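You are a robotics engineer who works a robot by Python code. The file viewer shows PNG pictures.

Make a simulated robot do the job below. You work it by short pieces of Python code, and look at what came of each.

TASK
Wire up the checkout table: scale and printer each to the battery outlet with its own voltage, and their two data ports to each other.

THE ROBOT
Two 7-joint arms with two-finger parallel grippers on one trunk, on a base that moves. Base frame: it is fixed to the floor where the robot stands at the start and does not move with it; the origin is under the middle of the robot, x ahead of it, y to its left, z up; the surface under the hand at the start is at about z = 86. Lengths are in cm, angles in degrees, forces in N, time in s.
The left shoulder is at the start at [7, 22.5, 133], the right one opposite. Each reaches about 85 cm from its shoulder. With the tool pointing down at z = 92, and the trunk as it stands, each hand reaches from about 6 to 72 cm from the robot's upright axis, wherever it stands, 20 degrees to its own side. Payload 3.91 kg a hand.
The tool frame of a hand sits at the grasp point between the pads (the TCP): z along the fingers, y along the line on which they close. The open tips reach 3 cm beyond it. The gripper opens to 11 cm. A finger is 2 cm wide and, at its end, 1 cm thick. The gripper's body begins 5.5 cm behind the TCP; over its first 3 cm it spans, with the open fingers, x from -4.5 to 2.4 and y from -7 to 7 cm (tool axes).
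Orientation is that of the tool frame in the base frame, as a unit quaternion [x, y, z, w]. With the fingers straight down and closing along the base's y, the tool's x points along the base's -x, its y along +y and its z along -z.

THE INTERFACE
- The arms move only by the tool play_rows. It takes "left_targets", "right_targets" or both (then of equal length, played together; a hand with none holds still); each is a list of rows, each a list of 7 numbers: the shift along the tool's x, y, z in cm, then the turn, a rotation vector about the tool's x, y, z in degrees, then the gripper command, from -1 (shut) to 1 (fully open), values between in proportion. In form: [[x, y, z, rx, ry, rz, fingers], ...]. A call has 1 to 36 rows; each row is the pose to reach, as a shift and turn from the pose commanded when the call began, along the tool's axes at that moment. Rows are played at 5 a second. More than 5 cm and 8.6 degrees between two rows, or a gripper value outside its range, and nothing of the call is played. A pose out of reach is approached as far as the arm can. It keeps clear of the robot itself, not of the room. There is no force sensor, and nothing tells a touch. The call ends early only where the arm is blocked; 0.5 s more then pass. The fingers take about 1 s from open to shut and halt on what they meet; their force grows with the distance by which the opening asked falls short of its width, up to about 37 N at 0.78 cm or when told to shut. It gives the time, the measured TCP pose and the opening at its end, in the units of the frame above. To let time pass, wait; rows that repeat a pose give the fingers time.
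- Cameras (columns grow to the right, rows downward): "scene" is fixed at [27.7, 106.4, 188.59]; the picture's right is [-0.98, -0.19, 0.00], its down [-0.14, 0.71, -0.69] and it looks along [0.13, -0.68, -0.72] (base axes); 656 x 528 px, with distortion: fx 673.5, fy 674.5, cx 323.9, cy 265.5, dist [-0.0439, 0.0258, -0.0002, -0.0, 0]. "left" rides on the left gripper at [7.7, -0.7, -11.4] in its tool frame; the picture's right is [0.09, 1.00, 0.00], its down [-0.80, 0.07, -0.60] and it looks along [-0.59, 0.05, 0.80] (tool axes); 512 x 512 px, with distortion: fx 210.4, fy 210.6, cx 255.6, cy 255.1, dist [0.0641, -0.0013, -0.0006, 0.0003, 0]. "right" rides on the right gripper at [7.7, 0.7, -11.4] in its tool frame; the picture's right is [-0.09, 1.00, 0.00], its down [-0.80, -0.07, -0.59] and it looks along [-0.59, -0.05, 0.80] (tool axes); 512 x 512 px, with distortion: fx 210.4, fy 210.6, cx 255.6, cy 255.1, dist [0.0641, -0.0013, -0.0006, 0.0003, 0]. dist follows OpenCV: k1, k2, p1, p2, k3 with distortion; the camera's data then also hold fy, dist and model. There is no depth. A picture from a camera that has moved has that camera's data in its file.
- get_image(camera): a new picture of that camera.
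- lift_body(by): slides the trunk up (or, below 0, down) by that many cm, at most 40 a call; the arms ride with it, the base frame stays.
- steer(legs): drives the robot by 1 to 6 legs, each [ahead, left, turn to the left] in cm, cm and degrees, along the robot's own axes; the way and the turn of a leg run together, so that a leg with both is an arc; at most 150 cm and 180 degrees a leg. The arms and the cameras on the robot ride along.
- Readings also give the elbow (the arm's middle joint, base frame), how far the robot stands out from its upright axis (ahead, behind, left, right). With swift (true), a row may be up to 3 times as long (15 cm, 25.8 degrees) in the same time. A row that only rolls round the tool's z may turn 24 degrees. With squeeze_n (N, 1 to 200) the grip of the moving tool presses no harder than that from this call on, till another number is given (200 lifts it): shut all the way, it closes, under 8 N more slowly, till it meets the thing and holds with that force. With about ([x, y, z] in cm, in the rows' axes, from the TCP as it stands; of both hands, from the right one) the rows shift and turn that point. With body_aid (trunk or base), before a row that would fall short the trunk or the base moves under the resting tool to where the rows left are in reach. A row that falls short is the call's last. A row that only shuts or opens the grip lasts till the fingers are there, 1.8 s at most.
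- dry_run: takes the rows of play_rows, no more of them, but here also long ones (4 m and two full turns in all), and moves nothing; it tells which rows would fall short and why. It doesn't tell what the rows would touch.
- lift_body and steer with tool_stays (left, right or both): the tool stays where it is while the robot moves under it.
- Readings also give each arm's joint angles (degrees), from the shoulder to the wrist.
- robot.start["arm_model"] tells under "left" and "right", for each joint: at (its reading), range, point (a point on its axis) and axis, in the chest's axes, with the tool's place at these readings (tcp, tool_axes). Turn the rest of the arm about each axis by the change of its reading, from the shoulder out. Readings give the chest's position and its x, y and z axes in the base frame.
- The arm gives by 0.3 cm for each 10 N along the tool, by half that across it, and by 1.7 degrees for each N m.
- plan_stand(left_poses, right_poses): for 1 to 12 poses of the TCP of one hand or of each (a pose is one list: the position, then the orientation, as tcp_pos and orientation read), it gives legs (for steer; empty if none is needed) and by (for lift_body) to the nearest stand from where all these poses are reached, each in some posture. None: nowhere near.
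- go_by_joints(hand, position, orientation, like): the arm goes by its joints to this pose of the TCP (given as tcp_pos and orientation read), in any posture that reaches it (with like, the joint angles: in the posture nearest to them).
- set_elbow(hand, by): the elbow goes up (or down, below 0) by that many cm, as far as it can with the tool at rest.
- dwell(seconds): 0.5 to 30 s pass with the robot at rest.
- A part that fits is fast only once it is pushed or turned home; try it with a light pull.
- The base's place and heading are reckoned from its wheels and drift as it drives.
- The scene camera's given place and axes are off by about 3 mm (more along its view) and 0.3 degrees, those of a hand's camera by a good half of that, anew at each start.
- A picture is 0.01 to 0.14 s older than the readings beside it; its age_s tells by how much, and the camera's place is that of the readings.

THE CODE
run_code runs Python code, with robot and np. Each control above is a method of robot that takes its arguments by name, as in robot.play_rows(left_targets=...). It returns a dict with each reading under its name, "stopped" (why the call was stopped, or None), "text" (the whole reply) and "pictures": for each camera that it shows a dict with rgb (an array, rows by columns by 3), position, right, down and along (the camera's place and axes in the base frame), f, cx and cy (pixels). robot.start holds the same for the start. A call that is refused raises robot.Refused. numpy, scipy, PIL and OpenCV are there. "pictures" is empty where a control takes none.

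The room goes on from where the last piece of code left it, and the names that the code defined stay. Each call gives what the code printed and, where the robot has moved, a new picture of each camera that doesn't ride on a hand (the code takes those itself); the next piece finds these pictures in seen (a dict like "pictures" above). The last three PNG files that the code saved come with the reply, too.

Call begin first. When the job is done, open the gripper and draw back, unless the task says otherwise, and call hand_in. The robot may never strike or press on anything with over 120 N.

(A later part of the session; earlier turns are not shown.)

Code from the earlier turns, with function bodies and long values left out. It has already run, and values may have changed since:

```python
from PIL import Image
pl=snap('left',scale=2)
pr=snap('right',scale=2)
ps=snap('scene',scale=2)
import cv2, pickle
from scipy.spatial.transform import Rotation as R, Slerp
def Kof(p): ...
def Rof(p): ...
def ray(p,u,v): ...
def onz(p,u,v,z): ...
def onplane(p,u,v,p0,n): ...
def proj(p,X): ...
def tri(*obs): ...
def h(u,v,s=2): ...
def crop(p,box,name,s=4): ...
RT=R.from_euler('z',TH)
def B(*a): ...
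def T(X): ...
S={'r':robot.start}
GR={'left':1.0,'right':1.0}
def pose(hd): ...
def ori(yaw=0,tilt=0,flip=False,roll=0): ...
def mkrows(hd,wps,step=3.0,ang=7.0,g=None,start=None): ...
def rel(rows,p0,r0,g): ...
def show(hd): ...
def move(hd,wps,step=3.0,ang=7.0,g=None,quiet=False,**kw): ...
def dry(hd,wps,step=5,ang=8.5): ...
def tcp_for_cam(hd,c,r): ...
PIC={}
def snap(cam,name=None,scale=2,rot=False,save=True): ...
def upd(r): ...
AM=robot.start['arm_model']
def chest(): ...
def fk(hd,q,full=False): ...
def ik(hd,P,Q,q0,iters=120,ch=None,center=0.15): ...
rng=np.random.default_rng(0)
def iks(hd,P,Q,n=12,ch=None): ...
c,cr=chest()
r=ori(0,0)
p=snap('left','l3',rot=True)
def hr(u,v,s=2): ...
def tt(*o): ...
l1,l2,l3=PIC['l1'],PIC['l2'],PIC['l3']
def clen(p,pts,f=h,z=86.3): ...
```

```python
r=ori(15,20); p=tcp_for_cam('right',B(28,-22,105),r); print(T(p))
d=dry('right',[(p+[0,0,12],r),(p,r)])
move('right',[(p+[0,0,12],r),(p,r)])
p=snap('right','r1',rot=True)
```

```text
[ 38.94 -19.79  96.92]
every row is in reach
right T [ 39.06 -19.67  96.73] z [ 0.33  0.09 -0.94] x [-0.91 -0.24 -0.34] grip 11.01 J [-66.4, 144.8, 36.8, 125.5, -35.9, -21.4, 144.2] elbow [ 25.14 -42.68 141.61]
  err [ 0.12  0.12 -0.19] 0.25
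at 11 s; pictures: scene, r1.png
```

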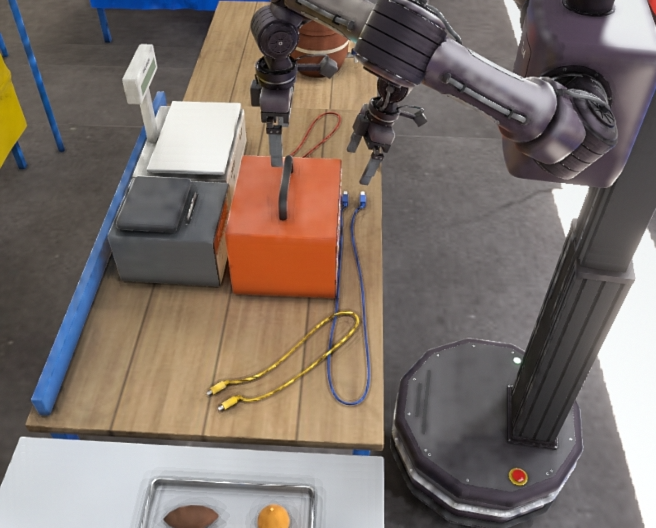

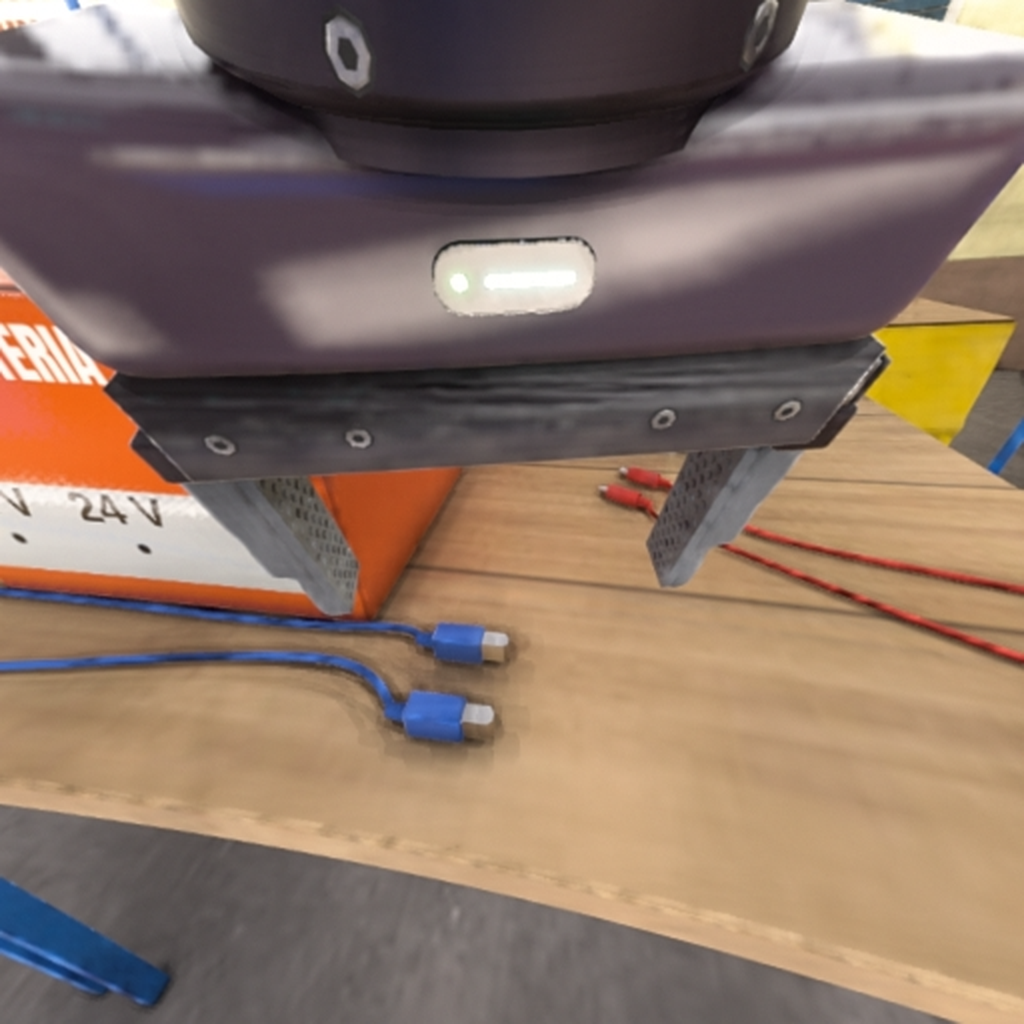

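```python
def zoom(p,X,half=40,s=10,name='z',rot=True,pts=(),grid=True):
    """crop round a base-frame point or pixel (original pixel coords); labels are original pixel coordinates"""
    from PIL import ImageDraw
    uv=np.array(X,float) if len(X)==2 else proj(p,X)
    hx,hy=(half,half) if np.isscalar(half) else half
    u0,v0=int(round(uv[0]))-hx,int(round(uv[1]))-hy
    im=Image.fromarray(p['rgb']).crop((u0,v0,u0+2*hx,v0+2*hy)).resize((2*hx*s,2*hy*s),Image.BICUBIC)
    if rot: im=im.rotate(180)
    def to(u,v):
        a,b=(u-u0+.5)*s,(v-v0+.5)*s
        return (2*hx*s-a,2*hy*s-b) if rot else (a,b)
    d=ImageDraw.Draw(im)
    if grid:
        for u in range((u0//10+1)*10,u0+2*hx,10):
            a,_=to(u,v0); d.line([a,0,a,8],fill='yellow'); d.text((a-8,9),str(u),fill='yellow',stroke_width=1,stroke_fill='black')
        for v in range((v0//10+1)*10,v0+2*hy,10):
            _,b=to(u0,v); d.line([0,b,8,b],fill='yellow'); d.text((10,b-5),str(v),fill='yellow',stroke_width=1,stroke_fill='black')
    for q in pts:
        q=q if len(q)==2 else proj(p,q); a,b=to(*q); d.ellipse([a-2,b-2,a+2,b+2],fill='lime')
    im.save(name+'.png')
    def back(a,b):
        if rot: a,b=2*hx*s-a,2*hy*s-b
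        return (p,a/s-.5+u0,b/s-.5+v0)
    Z[name]=back
    return back
Z={}
r1=PIC['r1']
zoom(r1,hr(440,685),(50,40),10,'z1')
zoom(r1,hr(640,490),(30,20),14,'z2')
print(T(onplane(r1,*hr(145,549),B(43.8,0,0),B(1,0,0))),T(onplane(r1,*hr(20,539),B(43.8,0,0),B(1,0,0))))
print(tt((r1,*hr(145,549)),(pr,*h(810,300))),tt((r1,*hr(20,539)),(pr,*h(897,279))))
print(tt((r1,*hr(368,619)),(pr,*h(672,326))))
```

```text
[43.8   2.68 89.71] [43.8  10.6  89.66]
(array([43.14,  1.79, 90.29]), array([0.08, 0.08])) (array([43.23,  9.43, 90.21]), array([0., 0.]))
(array([ 43.39, -10.3 ,  86.25]), array([0.1, 0.1]))
at 11 s; pictures: z1.png, z2.png
```

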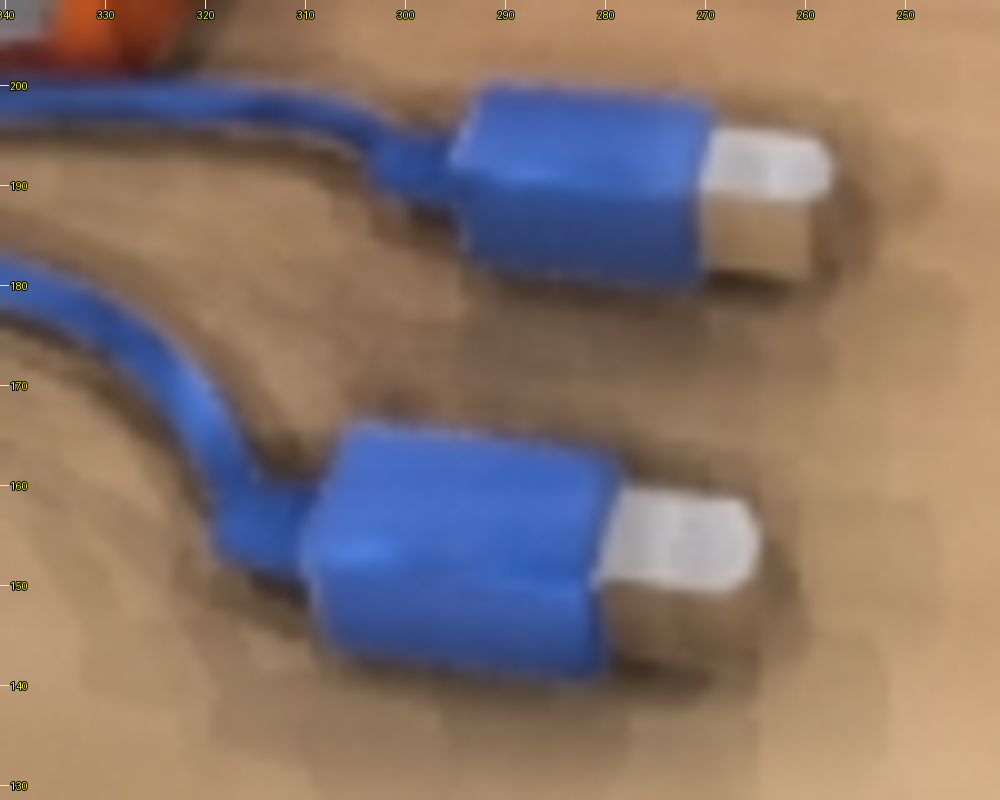

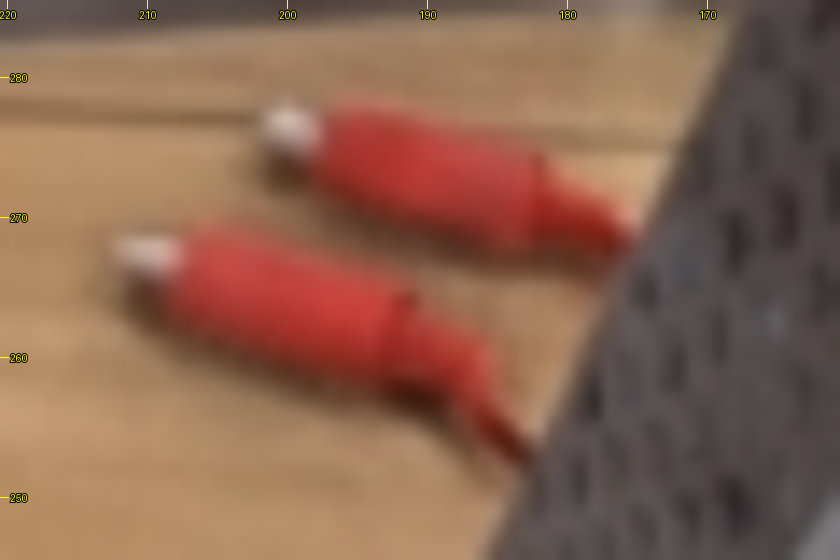

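```python
print('feet',T(onz(pr,*h(790,153),0)),T(onz(pr,*h(432,258),0)),T(onz(pr,*h(400,266),0)))
def standch(u,v,z,yaw=0): return (B(u,v,z),RT*R.from_euler('z',yaw,degrees=True))
for st in [(14,0,133),(14,0,140),(14,-5,140),(16,-8,140),(16,0,144)]:
    print(st)
    for P in (B(54.2,1.5,106.5),B(54.2,1.5,112),B(54,29,112),B(79.5,29,112),B(79.5,29,106.5)):
        q,e,m=ik('left',P,ori(-90,0),[110,17,-118,82,-71,22,72],ch=standch(*st)); print('  ',T(P),q.round(0),round(e,2),round(m))
```

```text
feet [36.98 41.24  0.  ] [ 36.76 -50.92   0.  ] [ 36.69 -60.39   0.  ]
(14, 0, 133)
   [ 54.2   1.5 106.5] [ 112.   14. -114.  107.  -66.   15.   92.] 0.0 18
   [ 54.2   1.5 112. ] [ 121.   14. -113.  109.  -66.   24.   93.] 0.0 18
   [ 54.  29. 112.] [ 125.   64. -121.  120.  -84.   14.   52.] 0.01 0
   [ 79.5  29.  112. ] [ 105.   12. -140.   34.  -76.   46.   21.] 0.0 7
   [ 79.5  29.  106.5] [  98.   13. -132.   31.  -75.   38.   19.] 0.0 9
(14, 0, 140)
   [ 54.2   1.5 106.5] [  99.   13. -114.  102.  -67.    4.   88.] 0.0 17
   [ 54.2   1.5 112. ] [ 109.   13. -114.  106.  -67.   13.   91.] 0.0 17
   [ 54.  29. 112.] [ 107.   65. -114.  117.  -80.    3.   51.] 0.0 4
   [ 79.5  29.  112. ] [  96.   13. -131.   29.  -74.   37.   19.] 0.0 10
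   [ 79.5  29.  106.5] [  90.   11. -133.   25.  -68.   38.   22.] 0.0 14
(14, -5, 140)
   [ 54.2   1.5 106.5] [  99.   23. -114.  108.  -68.    2.   84.] 0.0 16
   [ 54.2   1.5 112. ] [ 109.   23. -115.  112.  -68.   10.   87.] 0.0 16
   [ 54.  29. 112.] [ 105.   73. -111.  114.  -83.    2.   41.] 0.0 1
   [ 79.5  29.  112. ] [  96.   15. -140.   27.  -70.   45.   18.] 0.0 7
   [ 79.5  29.  106.5] [  90.   14. -142.   24.  -63.   46.   22.] 0.0 5
(16, -8, 140)
   [ 54.2   1.5 106.5] [  99.   29. -114.  114.  -69.   -1.   83.] 0.0 15
   [ 54.2   1.5 112. ] [ 110.   30. -115.  119.  -69.    8.   87.] 0.0 15
   [ 54.  29. 112.] [ 101.   80. -106.  115.  -84.   -0.   35.] 0.65 0
   [ 79.5  29.  112. ] [  96.   24. -125.   31.  -77.   30.   10.] 0.0 7
   [ 79.5  29.  106.5] [  89.   21. -124.   26.  -72.   30.   10.] 0.0 12
(16, 0, 144)
   [ 54.2   1.5 106.5] [  91.   13. -113.  102.  -67.   -3.   88.] 0.0 17
   [ 54.2   1.5 112. ] [ 102.   14. -114.  107.  -67.    5.   93.] 0.0 17
   [ 54.  29. 112.] [  96.   68. -108.  119.  -78.   -4.   50.] 0.0 6
   [ 79.5  29.  112. ] [  92.   21. -116.   39.  -75.   21.   20.] 0.0 9
   [ 79.5  29.  106.5] [  84.   17. -113.   29.  -72.   18.   16.] 0.0 12
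at 11 s; pictures: none, as the robot has not moved
```

```python
upd(robot.lift_body(by=9)); show('left');show('right')
move('right',[(B(36,-30,122),ori(0,5))])
r=upd(robot.steer(legs=[[0,0,7.55],[15,0,0]])); print(r['text'])
show('left');show('right')
```

```text
left T [ 54.51   2.17 127.08] z [-0. -0. -1.] x [-1.  0.  0.] grip 11.03 J [123.5, 17.2, -118.9, 84.1, -75.6, 33.3, 160.6] elbow [ 35.41  24.97 157.29]
right T [ 39.05 -19.57 105.68] z [ 0.33  0.09 -0.94] x [-0.91 -0.24 -0.34] grip 11.01 J [-66.3, 145.3, 36.4, 125.5, -35.4, -21.5, 144.5] elbow [ 25.45 -42.52 150.67]
right T [ 35.9  -30.29 122.01] z [ 0.1  0.  -1. ] x [-1.  -0.  -0.1] grip 11.01 J [-30.4, 126.8, 34.2, 130.2, -64.2, 17.3, 148.0] elbow [ 11.61 -47.68 157.41]
  err [-0.1  -0.29  0.01] 0.6
t: 17.0
left_tcp_pos: [67.09, 18.12, 127.04]
left_orientation: [-0.132, 0.991, 0.0, -0.002]
left_grip_width: 11.03
left_joint angles: [123.5, 17.0, -118.9, 83.8, -75.7, 33.5, 160.5]
left_elbow: [42.41, 35.52, 157.22]
right_tcp_pos: [57.67, -17.99, 121.98]
right_orientation: [-0.134, 0.99, 0.007, 0.044]
right_grip_width: 11.01
right_joint angles: [-30.5, 127.0, 34.2, 130.0, -64.2, 17.6, 147.9]
right_elbow: [38.74, -41.14, 157.42]
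trunk travel left (down, up): [-91.5, 2.5]
robot x, y, heading: [14.74, 1.8, 7.1]
stands out: [59.0, 26.5, 37.2, 53.8]
chest position: [15.7, 1.92, 141.99]
chest axes: [[0.9913, 0.1312, -0.0057], [-0.1312, 0.9914, 0.001], [0.0058, -0.0002, 1.0]]
left T [ 68.91   9.03 127.04] z [-0.  0. -1.] x [-0.99 -0.13  0.  ] grip 11.03 J [123.5, 17.0, -118.9, 83.8, -75.7, 33.5, 160.5] elbow [ 46.76  29.56 157.22]
right T [ 54.76 -25.51 121.98] z [ 0.09  0.01 -1.  ] x [-0.99 -0.13 -0.09] grip 11.01 J [-30.5, 127.0, 34.2, 130.0, -64.2, 17.6, 147.9] elbow [ 32.92 -45.93 157.42]
at 17 s; pictures: scene
```

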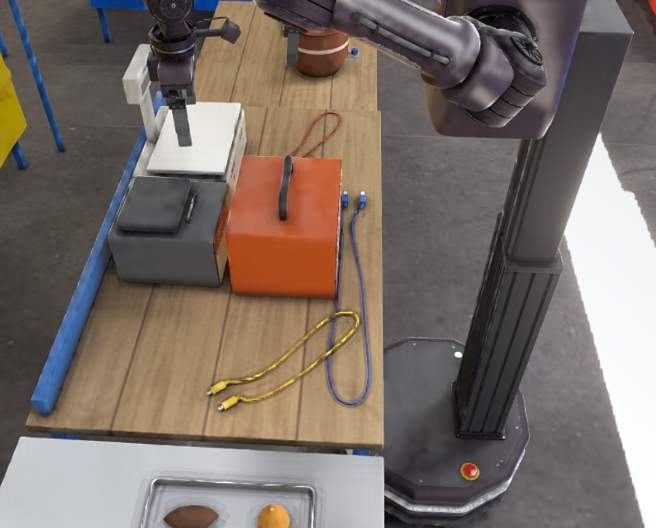

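```python
move('left',[(B(74,26,118),ori(0,0))])
l4=snap('left','l4',rot=True)
move('left',[(B(54.2,1.5,116),ori(-90,0))],g=0.0)
l5=snap('left','l5',rot=True)
```

```text
left T [ 73.8   26.14 118.06] z [-0. -0. -1.] x [-1.  0.  0.] grip 11.03 J [115.0, 30.8, -130.8, 74.8, -68.7, 27.5, 131.6] elbow [ 46.36  36.22 152.17]
  err [-0.2   0.14  0.06] 0.23
left T [ 54.38   1.42 115.87] z [ 0.  0. -1.] x [-0.  1.  0.] grip 5.51 J [117.8, 12.7, -117.4, 112.0, -61.1, 17.3, 97.4] elbow [ 48.52  27.07 155.05]
  err [ 0.18 -0.08 -0.13] 0.24
at 22 s; pictures: scene, l4.png, l5.png
```

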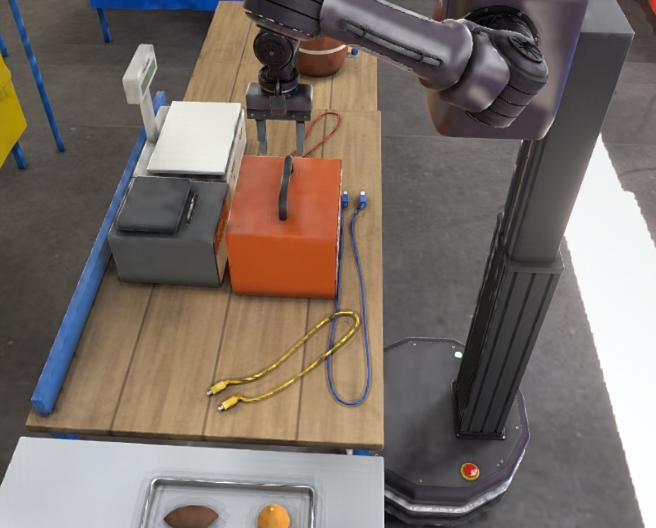

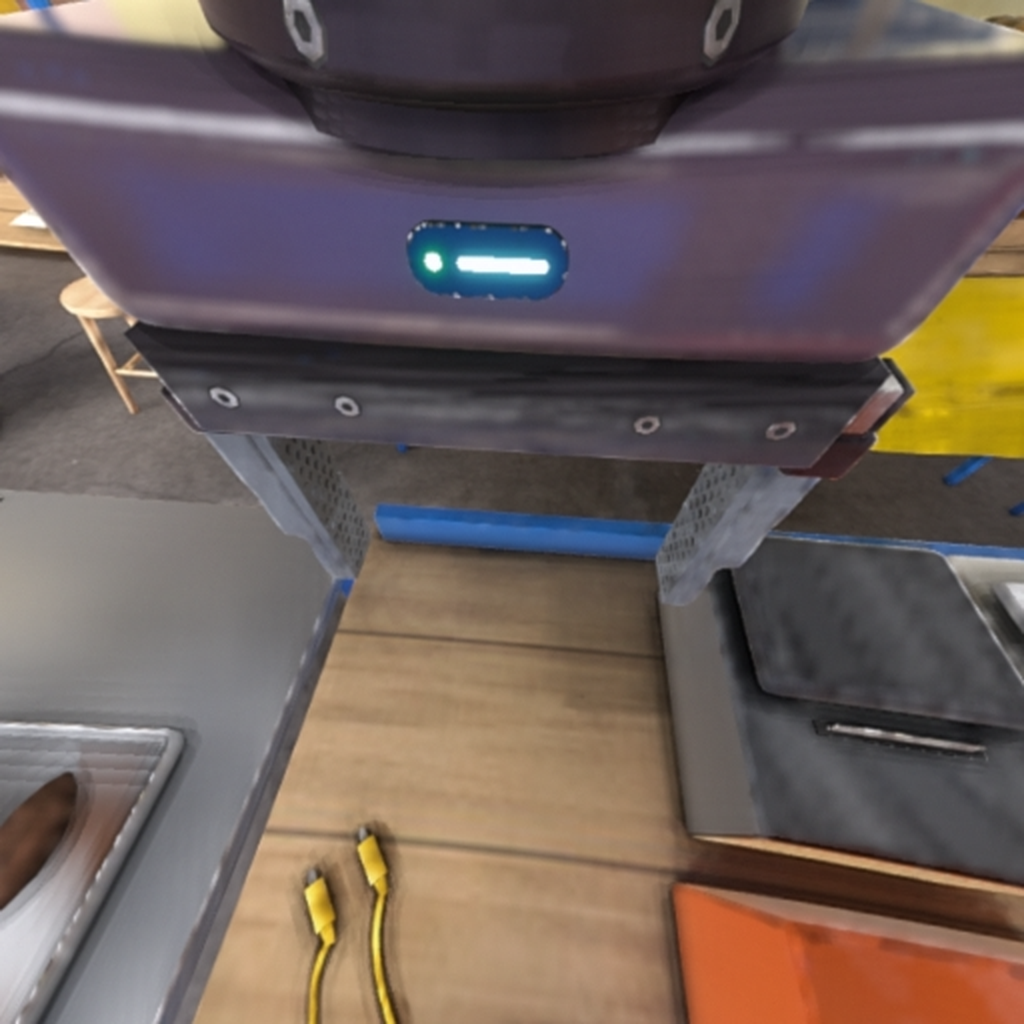

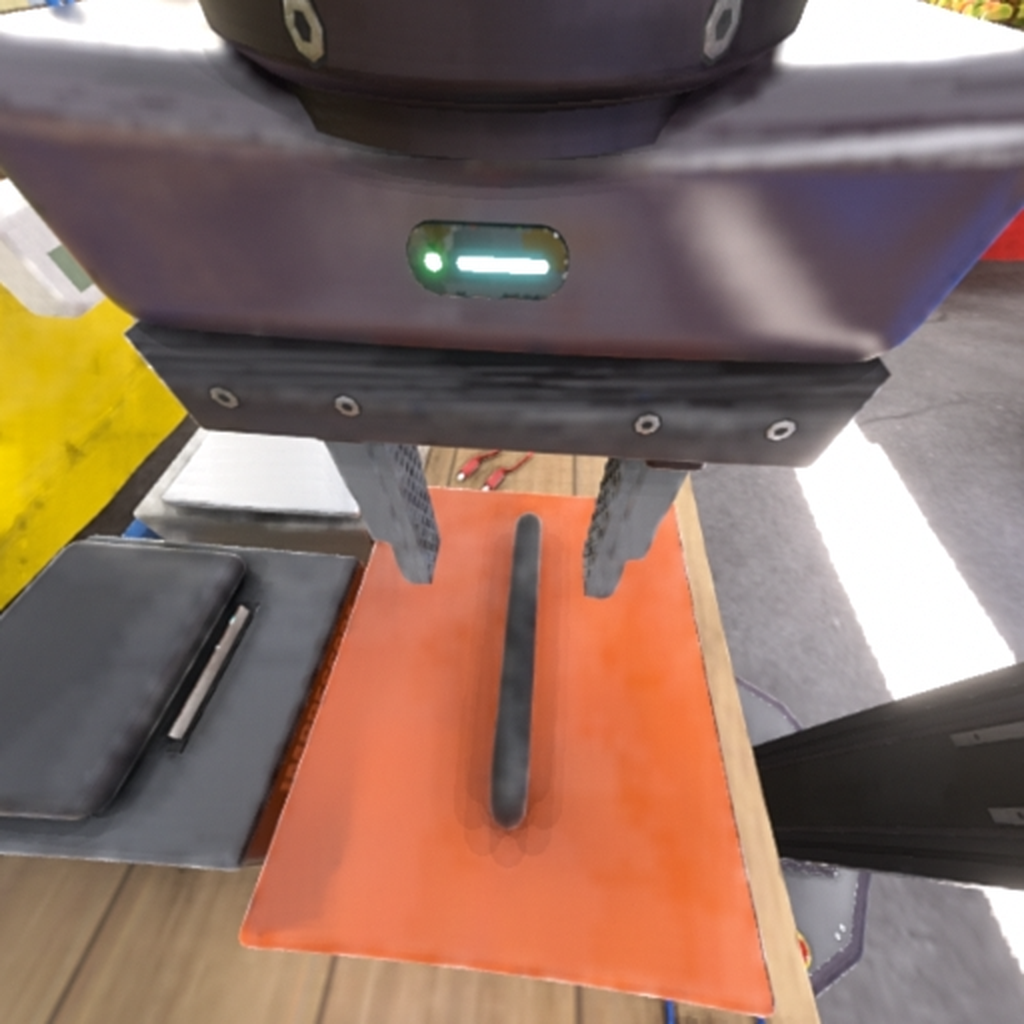

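```python
for n,uv in dict(RL=(240,943),FL=(773,1016),FR=(674,504),RR=(392,487)).items(): print(n,T(onz(l5,*hr(*uv),103)))
for n,uv in dict(h0=(508,815),h1=(529,522)).items(): print(n,T(onz(l5,*hr(*uv),106.2)))
for n,uv in dict(railL=(381,541),railR=(655,560),prnFL=(689,835),y1=(362,830),y2=(311,872),edge=(268,830),edge2=(338,630),batRL=(672,885)).items(): print(n,T(onz(l4,*hr(*uv),86)))
```

```text
RL [ 64.18  12.88 103.  ]
FL [ 43.93  12.86 103.  ]
FR [ 43.78 -10.68 103.  ]
RR [ 64.53 -10.52 103.  ]
h0 [ 54.     8.39 106.2 ]
h1 [ 54.05  -5.94 106.2 ]
railL [92.42 43.4  86.  ]
railR [92.61 10.61 86.  ]
prnFL [67.51 11.2  86.  ]
y1 [65.54 37.26 86.  ]
y2 [62.95 40.31 86.  ]
edge [65.13 44.66 86.  ]
edge2 [81.26 44.83 86.  ]
batRL [64.48 13.02 86.  ]
at 22 s; pictures: none, as the robot has not moved
```

```python
def grip(hd,g,n=1,**kw):
    GR[hd]=g
    r=upd(robot.play_rows(**{hd+'_targets':[[0,0,0,0,0,0,g]]*n},**kw)); print('grip',hd,S['r'][hd+'_grip_width'],r['stopped']); return r
BAT0=(54.05,1.2)
move('left',[(B(54.05,1.2,106.5),ori(-90,0))],step=2.5)
grip('left',-1,3); show('left')
l6=snap('left','l6',rot=True)
move('left',[(B(54.05,1.2,109),ori(-90,0))],step=0.6)
upd(robot.dwell(seconds=0.7)); show('left')
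l7=snap('left','l7',rot=True)
```

```text
left T [ 54.12   1.25 106.72] z [ 0. -0. -1.] x [-0.  1. -0.] grip 5.51 J [106.3, 8.6, -124.4, 106.7, -55.0, 6.6, 95.5] elbow [ 51.12  25.02 148.88]
  err [0.07 0.05 0.22] 0.26
grip left 1.55 None
left T [ 53.92   1.02 106.76] z [ 0.  0. -1.] x [-0.  1.  0.] grip 1.55 J [106.1, 8.4, -124.4, 106.6, -55.1, 6.7, 95.5] elbow [ 51.07  25.27 149.16]
left T [ 53.96   1.37 107.54] z [-0.01  0.   -1.  ] x [-0.  1.  0.] grip 1.55 J [108.1, 9.2, -124.0, 108.4, -55.3, 8.1, 96.3] elbow [ 50.88  25.33 149.98]
  err [-0.09  0.17 -1.46] 0.74
left T [ 53.89   1.26 107.69] z [-0.01  0.   -1.  ] x [-0.  1.  0.] grip 1.55 J [108.1, 9.2, -124.0, 108.4, -55.3, 8.1, 96.2] elbow [ 50.79  25.55 150.17]
at 27 s; pictures: scene, l6.png, l7.png
```

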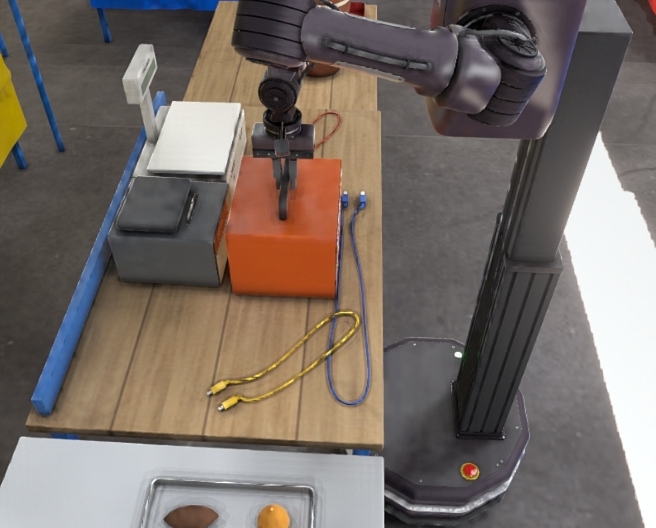

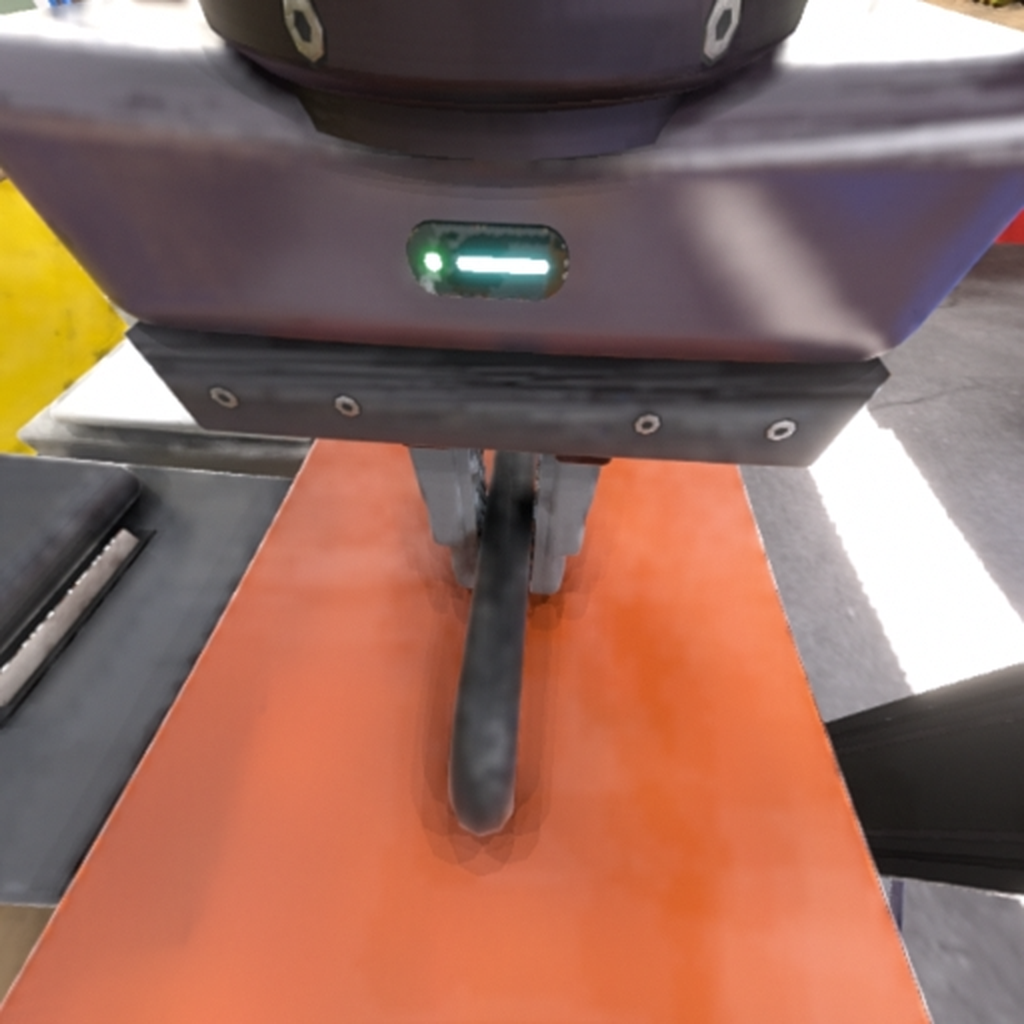

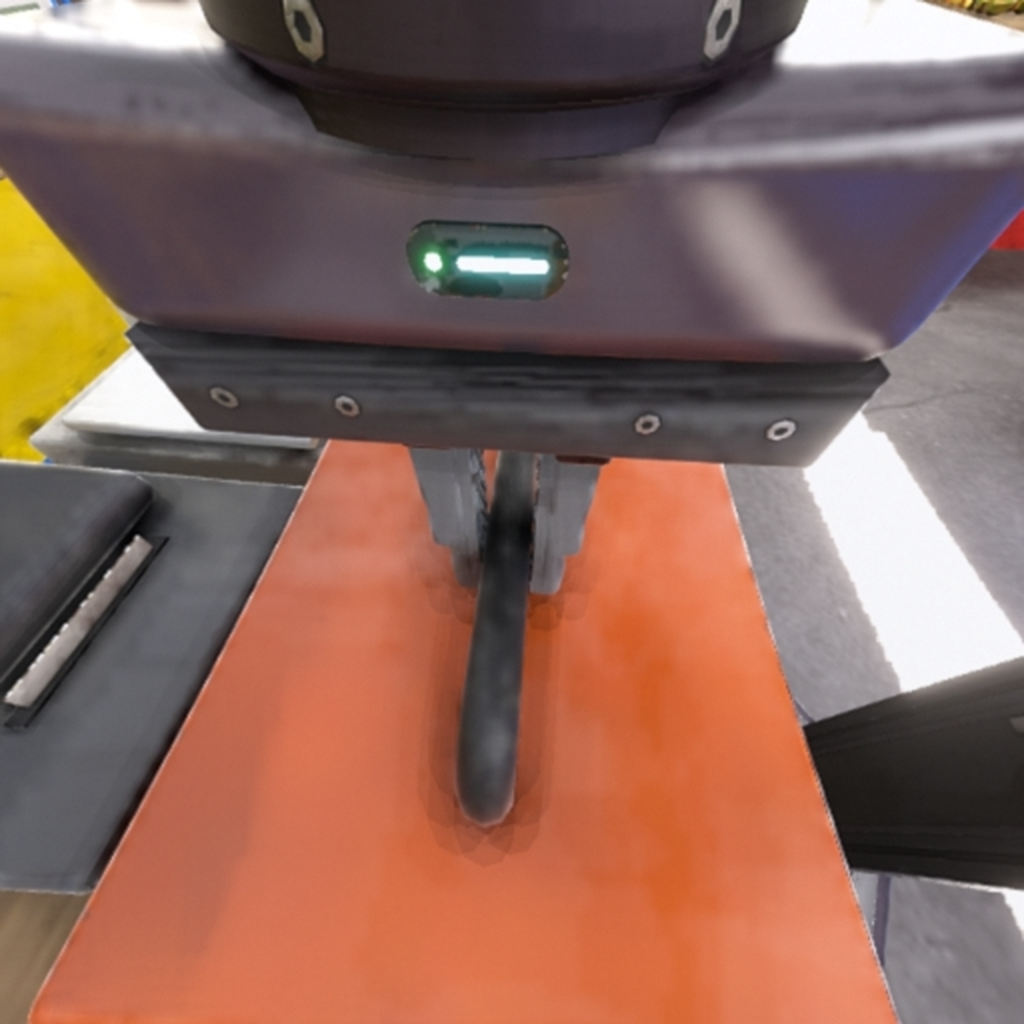

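```python
def nudge(hd,d,n=3,hold=2,rot=None,about=None,quiet=False,**kw):
    """shift the commanded pose by d (table axes), optionally turn by rot (rotvec deg, table axes) about point (base)"""
    p0,r0=pose(hd); d=B(d); rv=np.zeros(3) if rot is None else np.radians(B(rot)); c=p0 if about is None else np.array(about)
    rows=[]
    for i in range(1,n+1):
        Q=R.from_rotvec(rv*i/n); rows.append((c+Q.apply(p0-c)+d*i/n,Q*r0))
    rows+=[rows[-1]]*hold
    r=upd(robot.play_rows(**{hd+'_targets':rel(rows,p0,r0,GR[hd])},**kw))
    if r['stopped']: print('STOPPED',r['stopped'])
    if not quiet: print('nudge',hd,T(d),'moved',T(pose(hd)[0]-p0),'now',T(pose(hd)[0]),'z',T(pose(hd)[1].apply([0,0,1])),'grip',S['r'][hd+'_grip_width'])
    return r
def shift(pa,pb,box):
    a=cv2.cvtColor(pa['rgb'],cv2.COLOR_RGB2GRAY).astype(np.float32); b=cv2.cvtColor(pb['rgb'],cv2.COLOR_RGB2GRAY).astype(np.float32)
    x0,y0,x1,y1=box; W=np.array([[1,0,x0],[0,1,y0]],np.float32)
    try: cc,W=cv2.findTransformECC(a[y0:y1,x0:x1],b,W,cv2.MOTION_TRANSLATION,(3,100,1e-6),None,3)
    except Exception as e: return None
    return W[:,2]-[x0,y0],round(cc,3)
s1=snap('scene','s1',save=False); print('bat bottom',shift(ps,s1,(300,270,345,305)),shift(ps,s1,(226,270,260,305)))
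nudge('left',[0,0,-0.5])
nudge('left',[-0.6,0,0])
s2=snap('scene','s2',save=False); print('bat bottom',shift(ps,s2,(300,270,345,305)),shift(ps,s2,(226,270,260,305)),'top',shift(ps,s2,(325,150,350,175)))
```

```text
bat bottom (array([-0.41, -0.15]), 0.978) (array([-0.04, -0.32]), 0.995)
nudge left [ 0.   0.  -0.5] moved [0. 0. 0.] now [ 53.89   1.26 107.69] z [-0.01  0.   -1.  ] grip 1.55
nudge left [-0.6 -0.   0. ] moved [0. 0. 0.] now [ 53.89   1.26 107.69] z [-0.  0. -1.] grip 1.55
bat bottom (array([-0.41, -0.16]), 0.976) (array([-0.06, -0.34]), 0.995) top (array([0.92, 0.93]), 0.651)
at 29 s; pictures: scene
```

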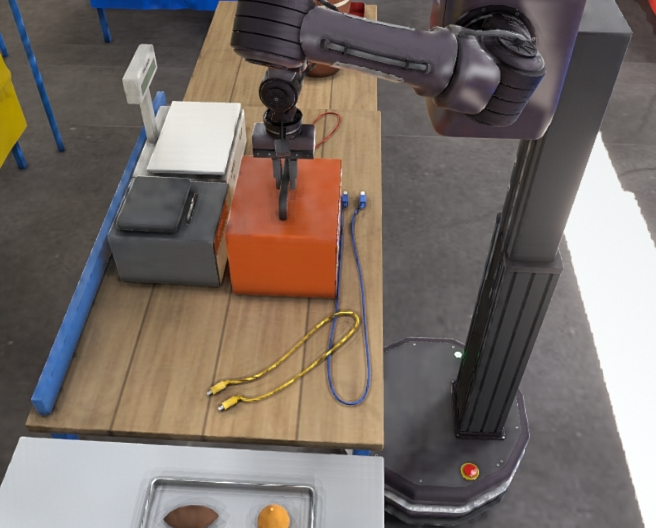

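```python
l8=snap('left','l8',rot=True,save=False)
def cmpl(a,b):
    return dict(printer=shift(a,b,(425,150,510,260)),batedge=shift(a,b,(455,0,511,30)),handle=shift(a,b,(245,85,290,130)),column=shift(a,b,(5,60,60,190)))
print(cmpl(l7,l8)); print(S['r']['left_joint angles'])
nudge('left',[0.6,0,0])
l9=snap('left','l9',rot=True,save=False); print(cmpl(l7,l9)); print(S['r']['left_joint angles'])
nudge('left',[0,0,-0.8])
l10=snap('left','l10',rot=True,save=False); print(cmpl(l7,l10)); print(S['r']['left_joint angles'])
grip('left',0.0,3); show('left')
s3=snap('scene','s3',save=False); print('bat bottom',shift(ps,s3,(300,270,345,305)),shift(ps,s3,(226,270,260,305)),'printer',shift(ps,s3,(105,220,140,290)),'yel',shift(ps,s3,(200,370,260,415)))
```

```text
{'printer': (array([-2.05, -0.2 ]), 0.968), 'batedge': (array([-1.61,  0.34]), 0.864), 'handle': (array([ 0.04, -0.22]), 0.993), 'column': (array([-2.31, -0.74]), 0.998)}
[108.0, 9.2, -123.7, 108.7, -55.6, 7.5, 96.6]
nudge left [0.6 0.  0. ] moved [0. 0. 0.] now [ 53.89   1.26 107.69] z [-0.01  0.   -1.  ] grip 1.55
{'printer': (array([-1.84, -0.21]), 0.967), 'batedge': (array([-1.51,  0.27]), 0.901), 'handle': (array([-0.03, -0.29]), 0.994), 'column': (array([-2.34, -0.73]), 0.998)}
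[107.9, 9.2, -123.8, 108.1, -55.6, 7.9, 96.1]
nudge left [ 0.   0.  -0.8] moved [0. 0. 0.] now [ 53.89   1.26 107.69] z [-0.01  0.   -1.  ] grip 1.55
{'printer': (array([-1.79, -0.12]), 0.969), 'batedge': (array([-1.44,  0.21]), 0.894), 'handle': (array([-0.  , -0.26]), 0.995), 'column': (array([-2.54, -0.84]), 0.999)}
[107.6, 9.0, -123.8, 107.5, -55.7, 8.1, 95.7]
grip left 5.47 None
left T [ 54.14   1.27 107.57] z [ 0.  0. -1.] x [-0.  1.  0.] grip 5.47 J [107.6, 8.9, -124.0, 107.5, -55.6, 7.5, 95.9] elbow [ 50.99  25.42 150.09]
bat bottom (array([-0.43, -0.16]), 0.977) (array([-0.06, -0.34]), 0.995) printer (array([-0.01,  0.24]), 0.99) yel (array([-0.03, -0.07]), 0.973)
at 33 s; pictures: scene
```

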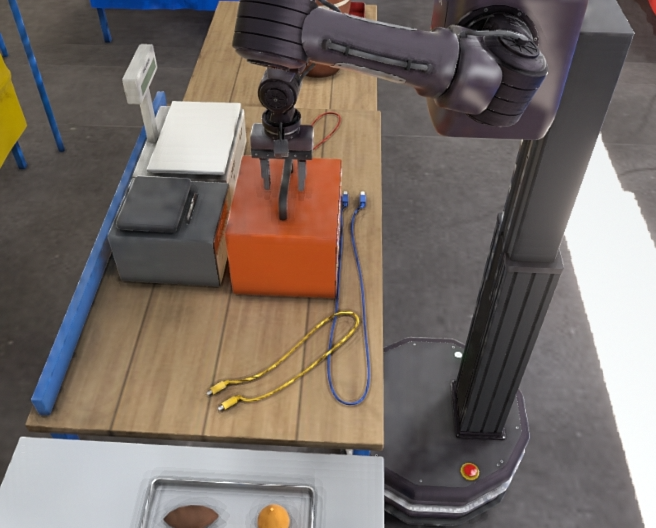

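```python
move('left',[(B(54.1,1.3,117),None),(B(55,22,120),ori(-45,0))],g=0.0)
for yaw in (90,-90):
  for st in [(15,0,142),(19,0,138),(19,8,138),(19,8,132)]:
    print('right',yaw,st)
    for P in (B(78,-8,96),B(78,15,96)):
        print('   ',T(P),iks('right',P,ori(yaw,0),n=6,ch=standch(*st))[:2])
```

```text
left T [ 55.22  22.2  119.97] z [-0. -0. -1.] x [-0.71  0.71 -0.  ] grip 5.47 J [129.9, 51.2, -128.0, 124.1, -72.1, 16.8, 112.4] elbow [ 38.24  44.6  153.77]
  err [ 0.22  0.2  -0.03] 0.15
right 90 (15, 0, 142)
    [78. -8. 96.] []
    [78. 15. 96.] []
right 90 (19, 0, 138)
    [78. -8. 96.] [(array([ 33.,  -8., -10.,  60., -16., -94., -61.]), 15, 2, array([ 44., -18., 114.])), (array([ 33.,  -9., -16.,  60.,  15., -94., -87.]), 14, 1, array([ 43., -17., 114.]))]
    [78. 15. 96.] []
right 90 (19, 8, 138)
    [78. -8. 96.] [(array([ 34.,  -3.,   2.,  60., -44., -95., -46.]), 20, 5, array([ 44., -13., 114.])), (array([  78.,   16., -102.,   48.,  -71.,    2.,   34.]), 13, 1, array([ 54., -21., 132.]))]
    [78. 15. 96.] [(array([ 53., -20., -20.,  25., -30., -79., -33.]), 3, 1, array([ 49.,  -4., 123.]))]
right 90 (19, 8, 132)
    [78. -8. 96.] [(array([  32.,   -5.,   -2.,   73.,  -11., -105.,  -75.]), 10, 3, array([ 43., -12., 108.]))]
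    [78. 15. 96.] [(array([ 45., -22., -21.,  45.,   4., -95., -64.]), 1, 4, array([ 46.,  -2., 114.]))]
right -90 (15, 0, 142)
    [78. -8. 96.] [(array([ 45., -11.,  -9.,  34.,   6., -81.,  98.]), 12, 4, array([ 44., -16., 123.]))]
    [78. 15. 96.] []
right -90 (19, 0, 138)
    [78. -8. 96.] [(array([  82.,    3., -116.,   43.,  -66.,   13., -135.]), 18, 2, array([ 55., -22., 133.])), (array([ 35., -11., -18.,  56.,  34., -93.,  76.]), 12, 5, array([ 44., -16., 115.]))]
    [78. 15. 96.] []
right -90 (19, 8, 138)
    [78. -8. 96.] [(array([  85.,   15., -118.,   53.,  -63.,   13., -138.]), 21, 2, array([ 55., -20., 134.])), (array([ 32.,  -4., -13.,  62.,  36., -96.,  68.]), 19, 5, array([ 43., -12., 114.]))]
    [78. 15. 96.] [(array([ 47., -23., -19.,  33.,   3., -84., 116.]), 0, 1, array([ 47.,  -2., 121.]))]
right -90 (19, 8, 132)
    [78. -8. 96.] [(array([  93.,   17., -119.,   61.,  -66.,   16., -134.]), 18, 5, array([ 55., -22., 133.])), (array([  34.,   -1.,  -16.,   71.,   30., -106.,   74.]), 9, 2, array([ 44., -13., 108.]))]
    [78. 15. 96.] [(array([ 46., -23., -21.,  45.,  10., -94., 111.]), 0, 4, array([ 46.,  -2., 114.]))]
at 36 s; pictures: scene
```

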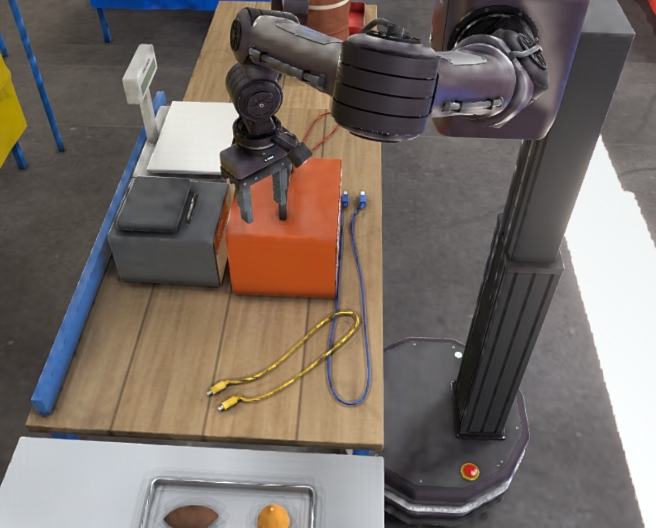

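```python
for st in [(21,-8,136),(21,-8,130),(21,-3,132),(18,-8,130)]:
    print(st)
    q=S['r']['left_joint angles']
    for P in (B(78,-8,112),B(78,-8,96),B(78,4,96),B(78,15,96),B(78,15,112),B(81,35,96)):
        q,e,m=ik('left',P,ori(-90,0),q,ch=standch(*st)); print('  ',T(P),q.round(0),round(e,2),round(m))
```

```text
(21, -8, 136)
   [ 78.  -8. 112.] [ 107.   -3. -121.   59.  -72.   31.   62.] 0.0 12
   [78. -8. 96.] [  81.   -6. -107.   38.  -73.    7.   47.] 0.0 11
   [78.  4. 96.] [  83.   15. -108.   58.  -70.    4.   45.] 0.0 14
   [78. 15. 96.] [  83.   30. -106.   63.  -70.    3.   35.] 0.0 14
   [ 78.  15. 112.] [ 110.   31. -121.   76.  -75.   22.   43.] 0.0 9
   [81. 35. 96.] [  80.   29. -114.   25.  -69.   21.    2.] 0.0 15
(21, -8, 130)
   [ 78.  -8. 112.] [ 116.   -5. -125.   60.  -71.   41.   63.] 0.0 13
   [78. -8. 96.] [  91.   -4. -114.   50.  -72.   16.   56.] 0.0 12
   [78.  4. 96.] [  93.   17. -113.   66.  -71.   12.   51.] 0.0 13
   [78. 15. 96.] [  93.   31. -112.   70.  -72.   10.   39.] 0.0 12
   [ 78.  15. 112.] [ 119.   29. -126.   76.  -77.   30.   43.] 0.0 7
   [81. 35. 96.] [  88.   35. -112.   36.  -75.   17.    3.] 0.0 9
(21, -3, 132)
   [ 78.  -8. 112.] [ 112.  -15. -127.   50.  -70.   44.   64.] 0.0 8
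   [78. -8. 96.] [  87.  -17. -119.   33.  -72.   22.   54.] 0.0 6
   [78.  4. 96.] [  90.    9. -112.   59.  -71.   11.   52.] 0.0 13
   [78. 15. 96.] [  90.   25. -111.   67.  -71.    8.   44.] 0.0 13
   [ 78.  15. 112.] [ 116.   23. -123.   76.  -74.   28.   49.] 0.0 10
   [81. 35. 96.] [  86.   35. -109.   44.  -73.   13.   11.] 0.0 11
(18, -8, 130)
   [ 78.  -8. 112.] [ 114.  -12. -133.   47.  -71.   49.   58.] 0.0 11
   [78. -8. 96.] [  90.  -12. -122.   33.  -72.   26.   49.] 0.0 11
   [78.  4. 96.] [  92.   11. -113.   54.  -72.   15.   44.] 0.0 12
   [78. 15. 96.] [  92.   25. -112.   58.  -72.   13.   34.] 0.0 12
   [ 78.  15. 112.] [ 116.   23. -127.   65.  -77.   33.   38.] 0.0 7
   [81. 35. 96.] [  89.   22. -142.   22.  -63.   46.   13.] 0.0 5
at 36 s; pictures: none, as the robot has not moved
```

```python
move('left',[(B(57,20,125),ori(-70,0))],g=1.0,quiet=True)
move('right',[(B(52,-30,126),ori(0,5))],quiet=True)
r=upd(robot.steer(legs=[[6,-9,0]])); print(r['stopped'],S['r']['robot x, y, heading'])
upd(robot.lift_body(by=-7)); show('left');show('right'); print(T(chest()[0]))
move('left',[(B(76,-13,113),ori(-90,0))])
l11=snap('left','l11',rot=True)
```

```text
None [21.82, -6.11, 7.4]
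left T [ 62.9   10.92 117.88] z [-0. -0. -1.] x [-0.35  0.94 -0.  ] grip 10.99 J [133.6, 45.4, -124.2, 119.6, -74.5, 24.9, 88.8] elbow [ 44.69  33.49 149.73]
right T [ 57.99 -38.82 118.99] z [ 0.09  0.   -1.  ] x [-1.   -0.   -0.09] grip 11.01 J [-14.0, 118.9, 25.9, 132.3, -73.8, 22.5, 146.6] elbow [ 33.28 -57.56 150.04]
[ 21.31  -9.13 135.3 ]
left T [ 76.1  -12.91 113.1 ] z [-0.  0. -1.] x [0. 1. 0.] grip 10.99 J [115.3, -6.9, -124.7, 65.8, -65.0, 37.8, 73.4] elbow [ 55.23   8.47 146.64]
  err [0.1  0.09 0.1 ] 0.28
at 44 s; pictures: scene, l11.png
```

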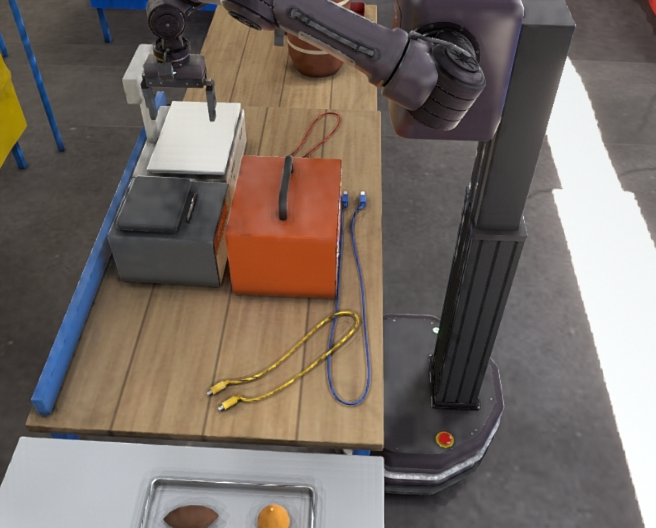

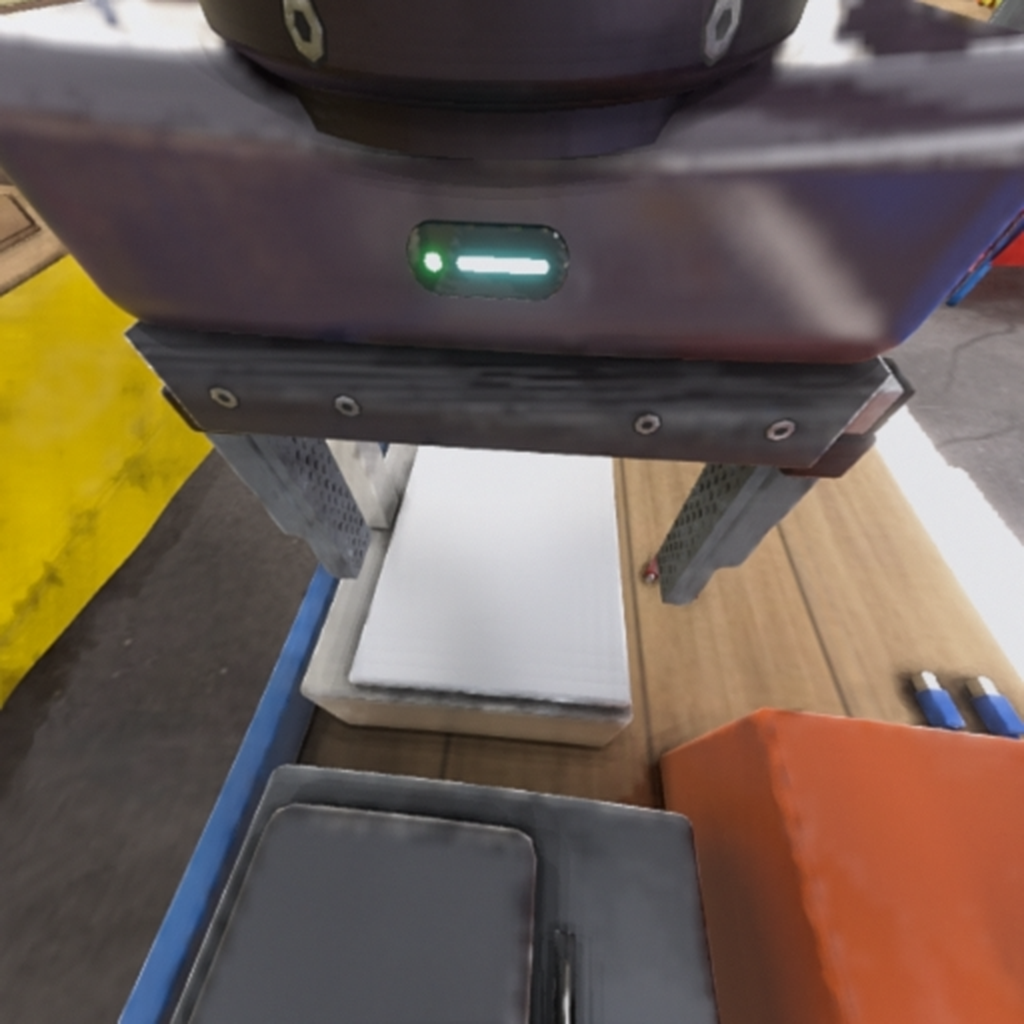

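```python
for n,uv,z in [('prnRR',(274,766),99.1),('prnFR',(690,814),99.1),('scaleFLbot',(603,747),86),('scaleRLbot',(351,726),86),('batRRtop',(765,708),103),('batRRbot',(660,757),86),('rail',(300,762),86)]: print(n,T(onz(l11,*hr(*uv),z)))
print('platter FL',tt((l11,*hr(629,703)),(ps,*h(448,346))), tt((l11,*hr(629,703)),(l1,*hr(748,715)),(l2,*hr(842,797))))
print('platter RL',tt((l11,*hr(349,681)),(ps,*h(296,342))))
print('lid FR',tt((l11,*hr(534,833)),(l2,*hr(692,637)),(l1,*hr(652,608))))
print('scale body FL top',tt((l11,*hr(632,720)),(l1,*hr(741,735))))
```

```text
prnRR [87.58 -6.9  99.1 ]
prnFR [67.02 -6.74 99.1 ]
scaleFLbot [ 68.64 -11.04  86.  ]
scaleRLbot [ 88.95 -10.79  86.  ]
batRRtop [ 64.23 -10.82 103.  ]
batRRbot [ 64.28 -10.84  86.  ]
rail [91.99 -8.16 86.  ]
platter FL (array([ 69.28, -11.54,  97.62]), array([0.21, 0.21])) (array([ 69.12, -11.4 ,  97.19]), array([0.36, 0.4 , 0.11]))
platter RL (array([ 86.02, -11.47,  97.37]), array([0.12, 0.12]))
lid FR (array([ 74.56,  -5.05, 100.48]), array([0.26, 0.09, 0.18]))
scale body FL top (array([ 68.56, -11.09,  95.58]), array([0.11, 0.11]))
at 44 s; pictures: none, as the robot has not moved
```

```python
move('left',[(B(77.4,-8.8,106),ori(-90,0))],step=2.5)
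move('left',[(B(77.4,-8.8,97),ori(-90,0))],step=1.5)
l12=snap('left','l12',rot=True)
s4=snap('scene','s4',save=False)
for i in range(3):
    nudge('left',[0,0.5,0])
    s5=snap('scene','s5',save=False); print('printer',shift(s4,s5,(105,255,140,290)),shift(s4,s5,(190,265,222,295)))
l13=snap('left','l13',rot=True)
```

```text
left T [ 77.29  -8.86 105.84] z [-0.   -0.01 -1.  ] x [ 0.    1.   -0.01] grip 10.99 J [107.5, -1.9, -127.7, 67.1, -59.8, 30.4, 71.5] elbow [ 56.97  10.82 142.63]
  err [-0.11 -0.06 -0.16] 0.34
left T [77.84 -8.85 96.97] z [ 0.  0. -1.] x [0. 1. 0.] grip 10.99 J [94.1, -4.5, -127.8, 57.1, -58.6, 23.0, 66.9] elbow [ 57.7    9.57 135.73]
  err [ 0.44 -0.05 -0.03] 0.19
nudge left [-0.   0.5  0. ] moved [-0.4   0.69  0.06] now [77.44 -8.16 97.03] z [ 0.  0. -1.] grip 10.99
printer (array([-0.03,  0.05]), 0.997) (array([-0.07, -0.08]), 0.997)
nudge left [-0.   0.5  0. ] moved [-0.13  0.23 -0.13] now [77.31 -7.93 96.9 ] z [ 0.  0. -1.] grip 10.98
printer (array([-0.02,  0.08]), 0.997) (array([-0.11, -0.07]), 0.997)
nudge left [-0.   0.5  0. ] moved [0.05 0.01 0.21] now [77.36 -7.92 97.11] z [ 0.  0. -1.] grip 11.0
printer (array([-0.05,  0.07]), 0.997) (array([-0.1 , -0.08]), 0.997)
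at 51 s; pictures: scene, l12.png, l13.png
```

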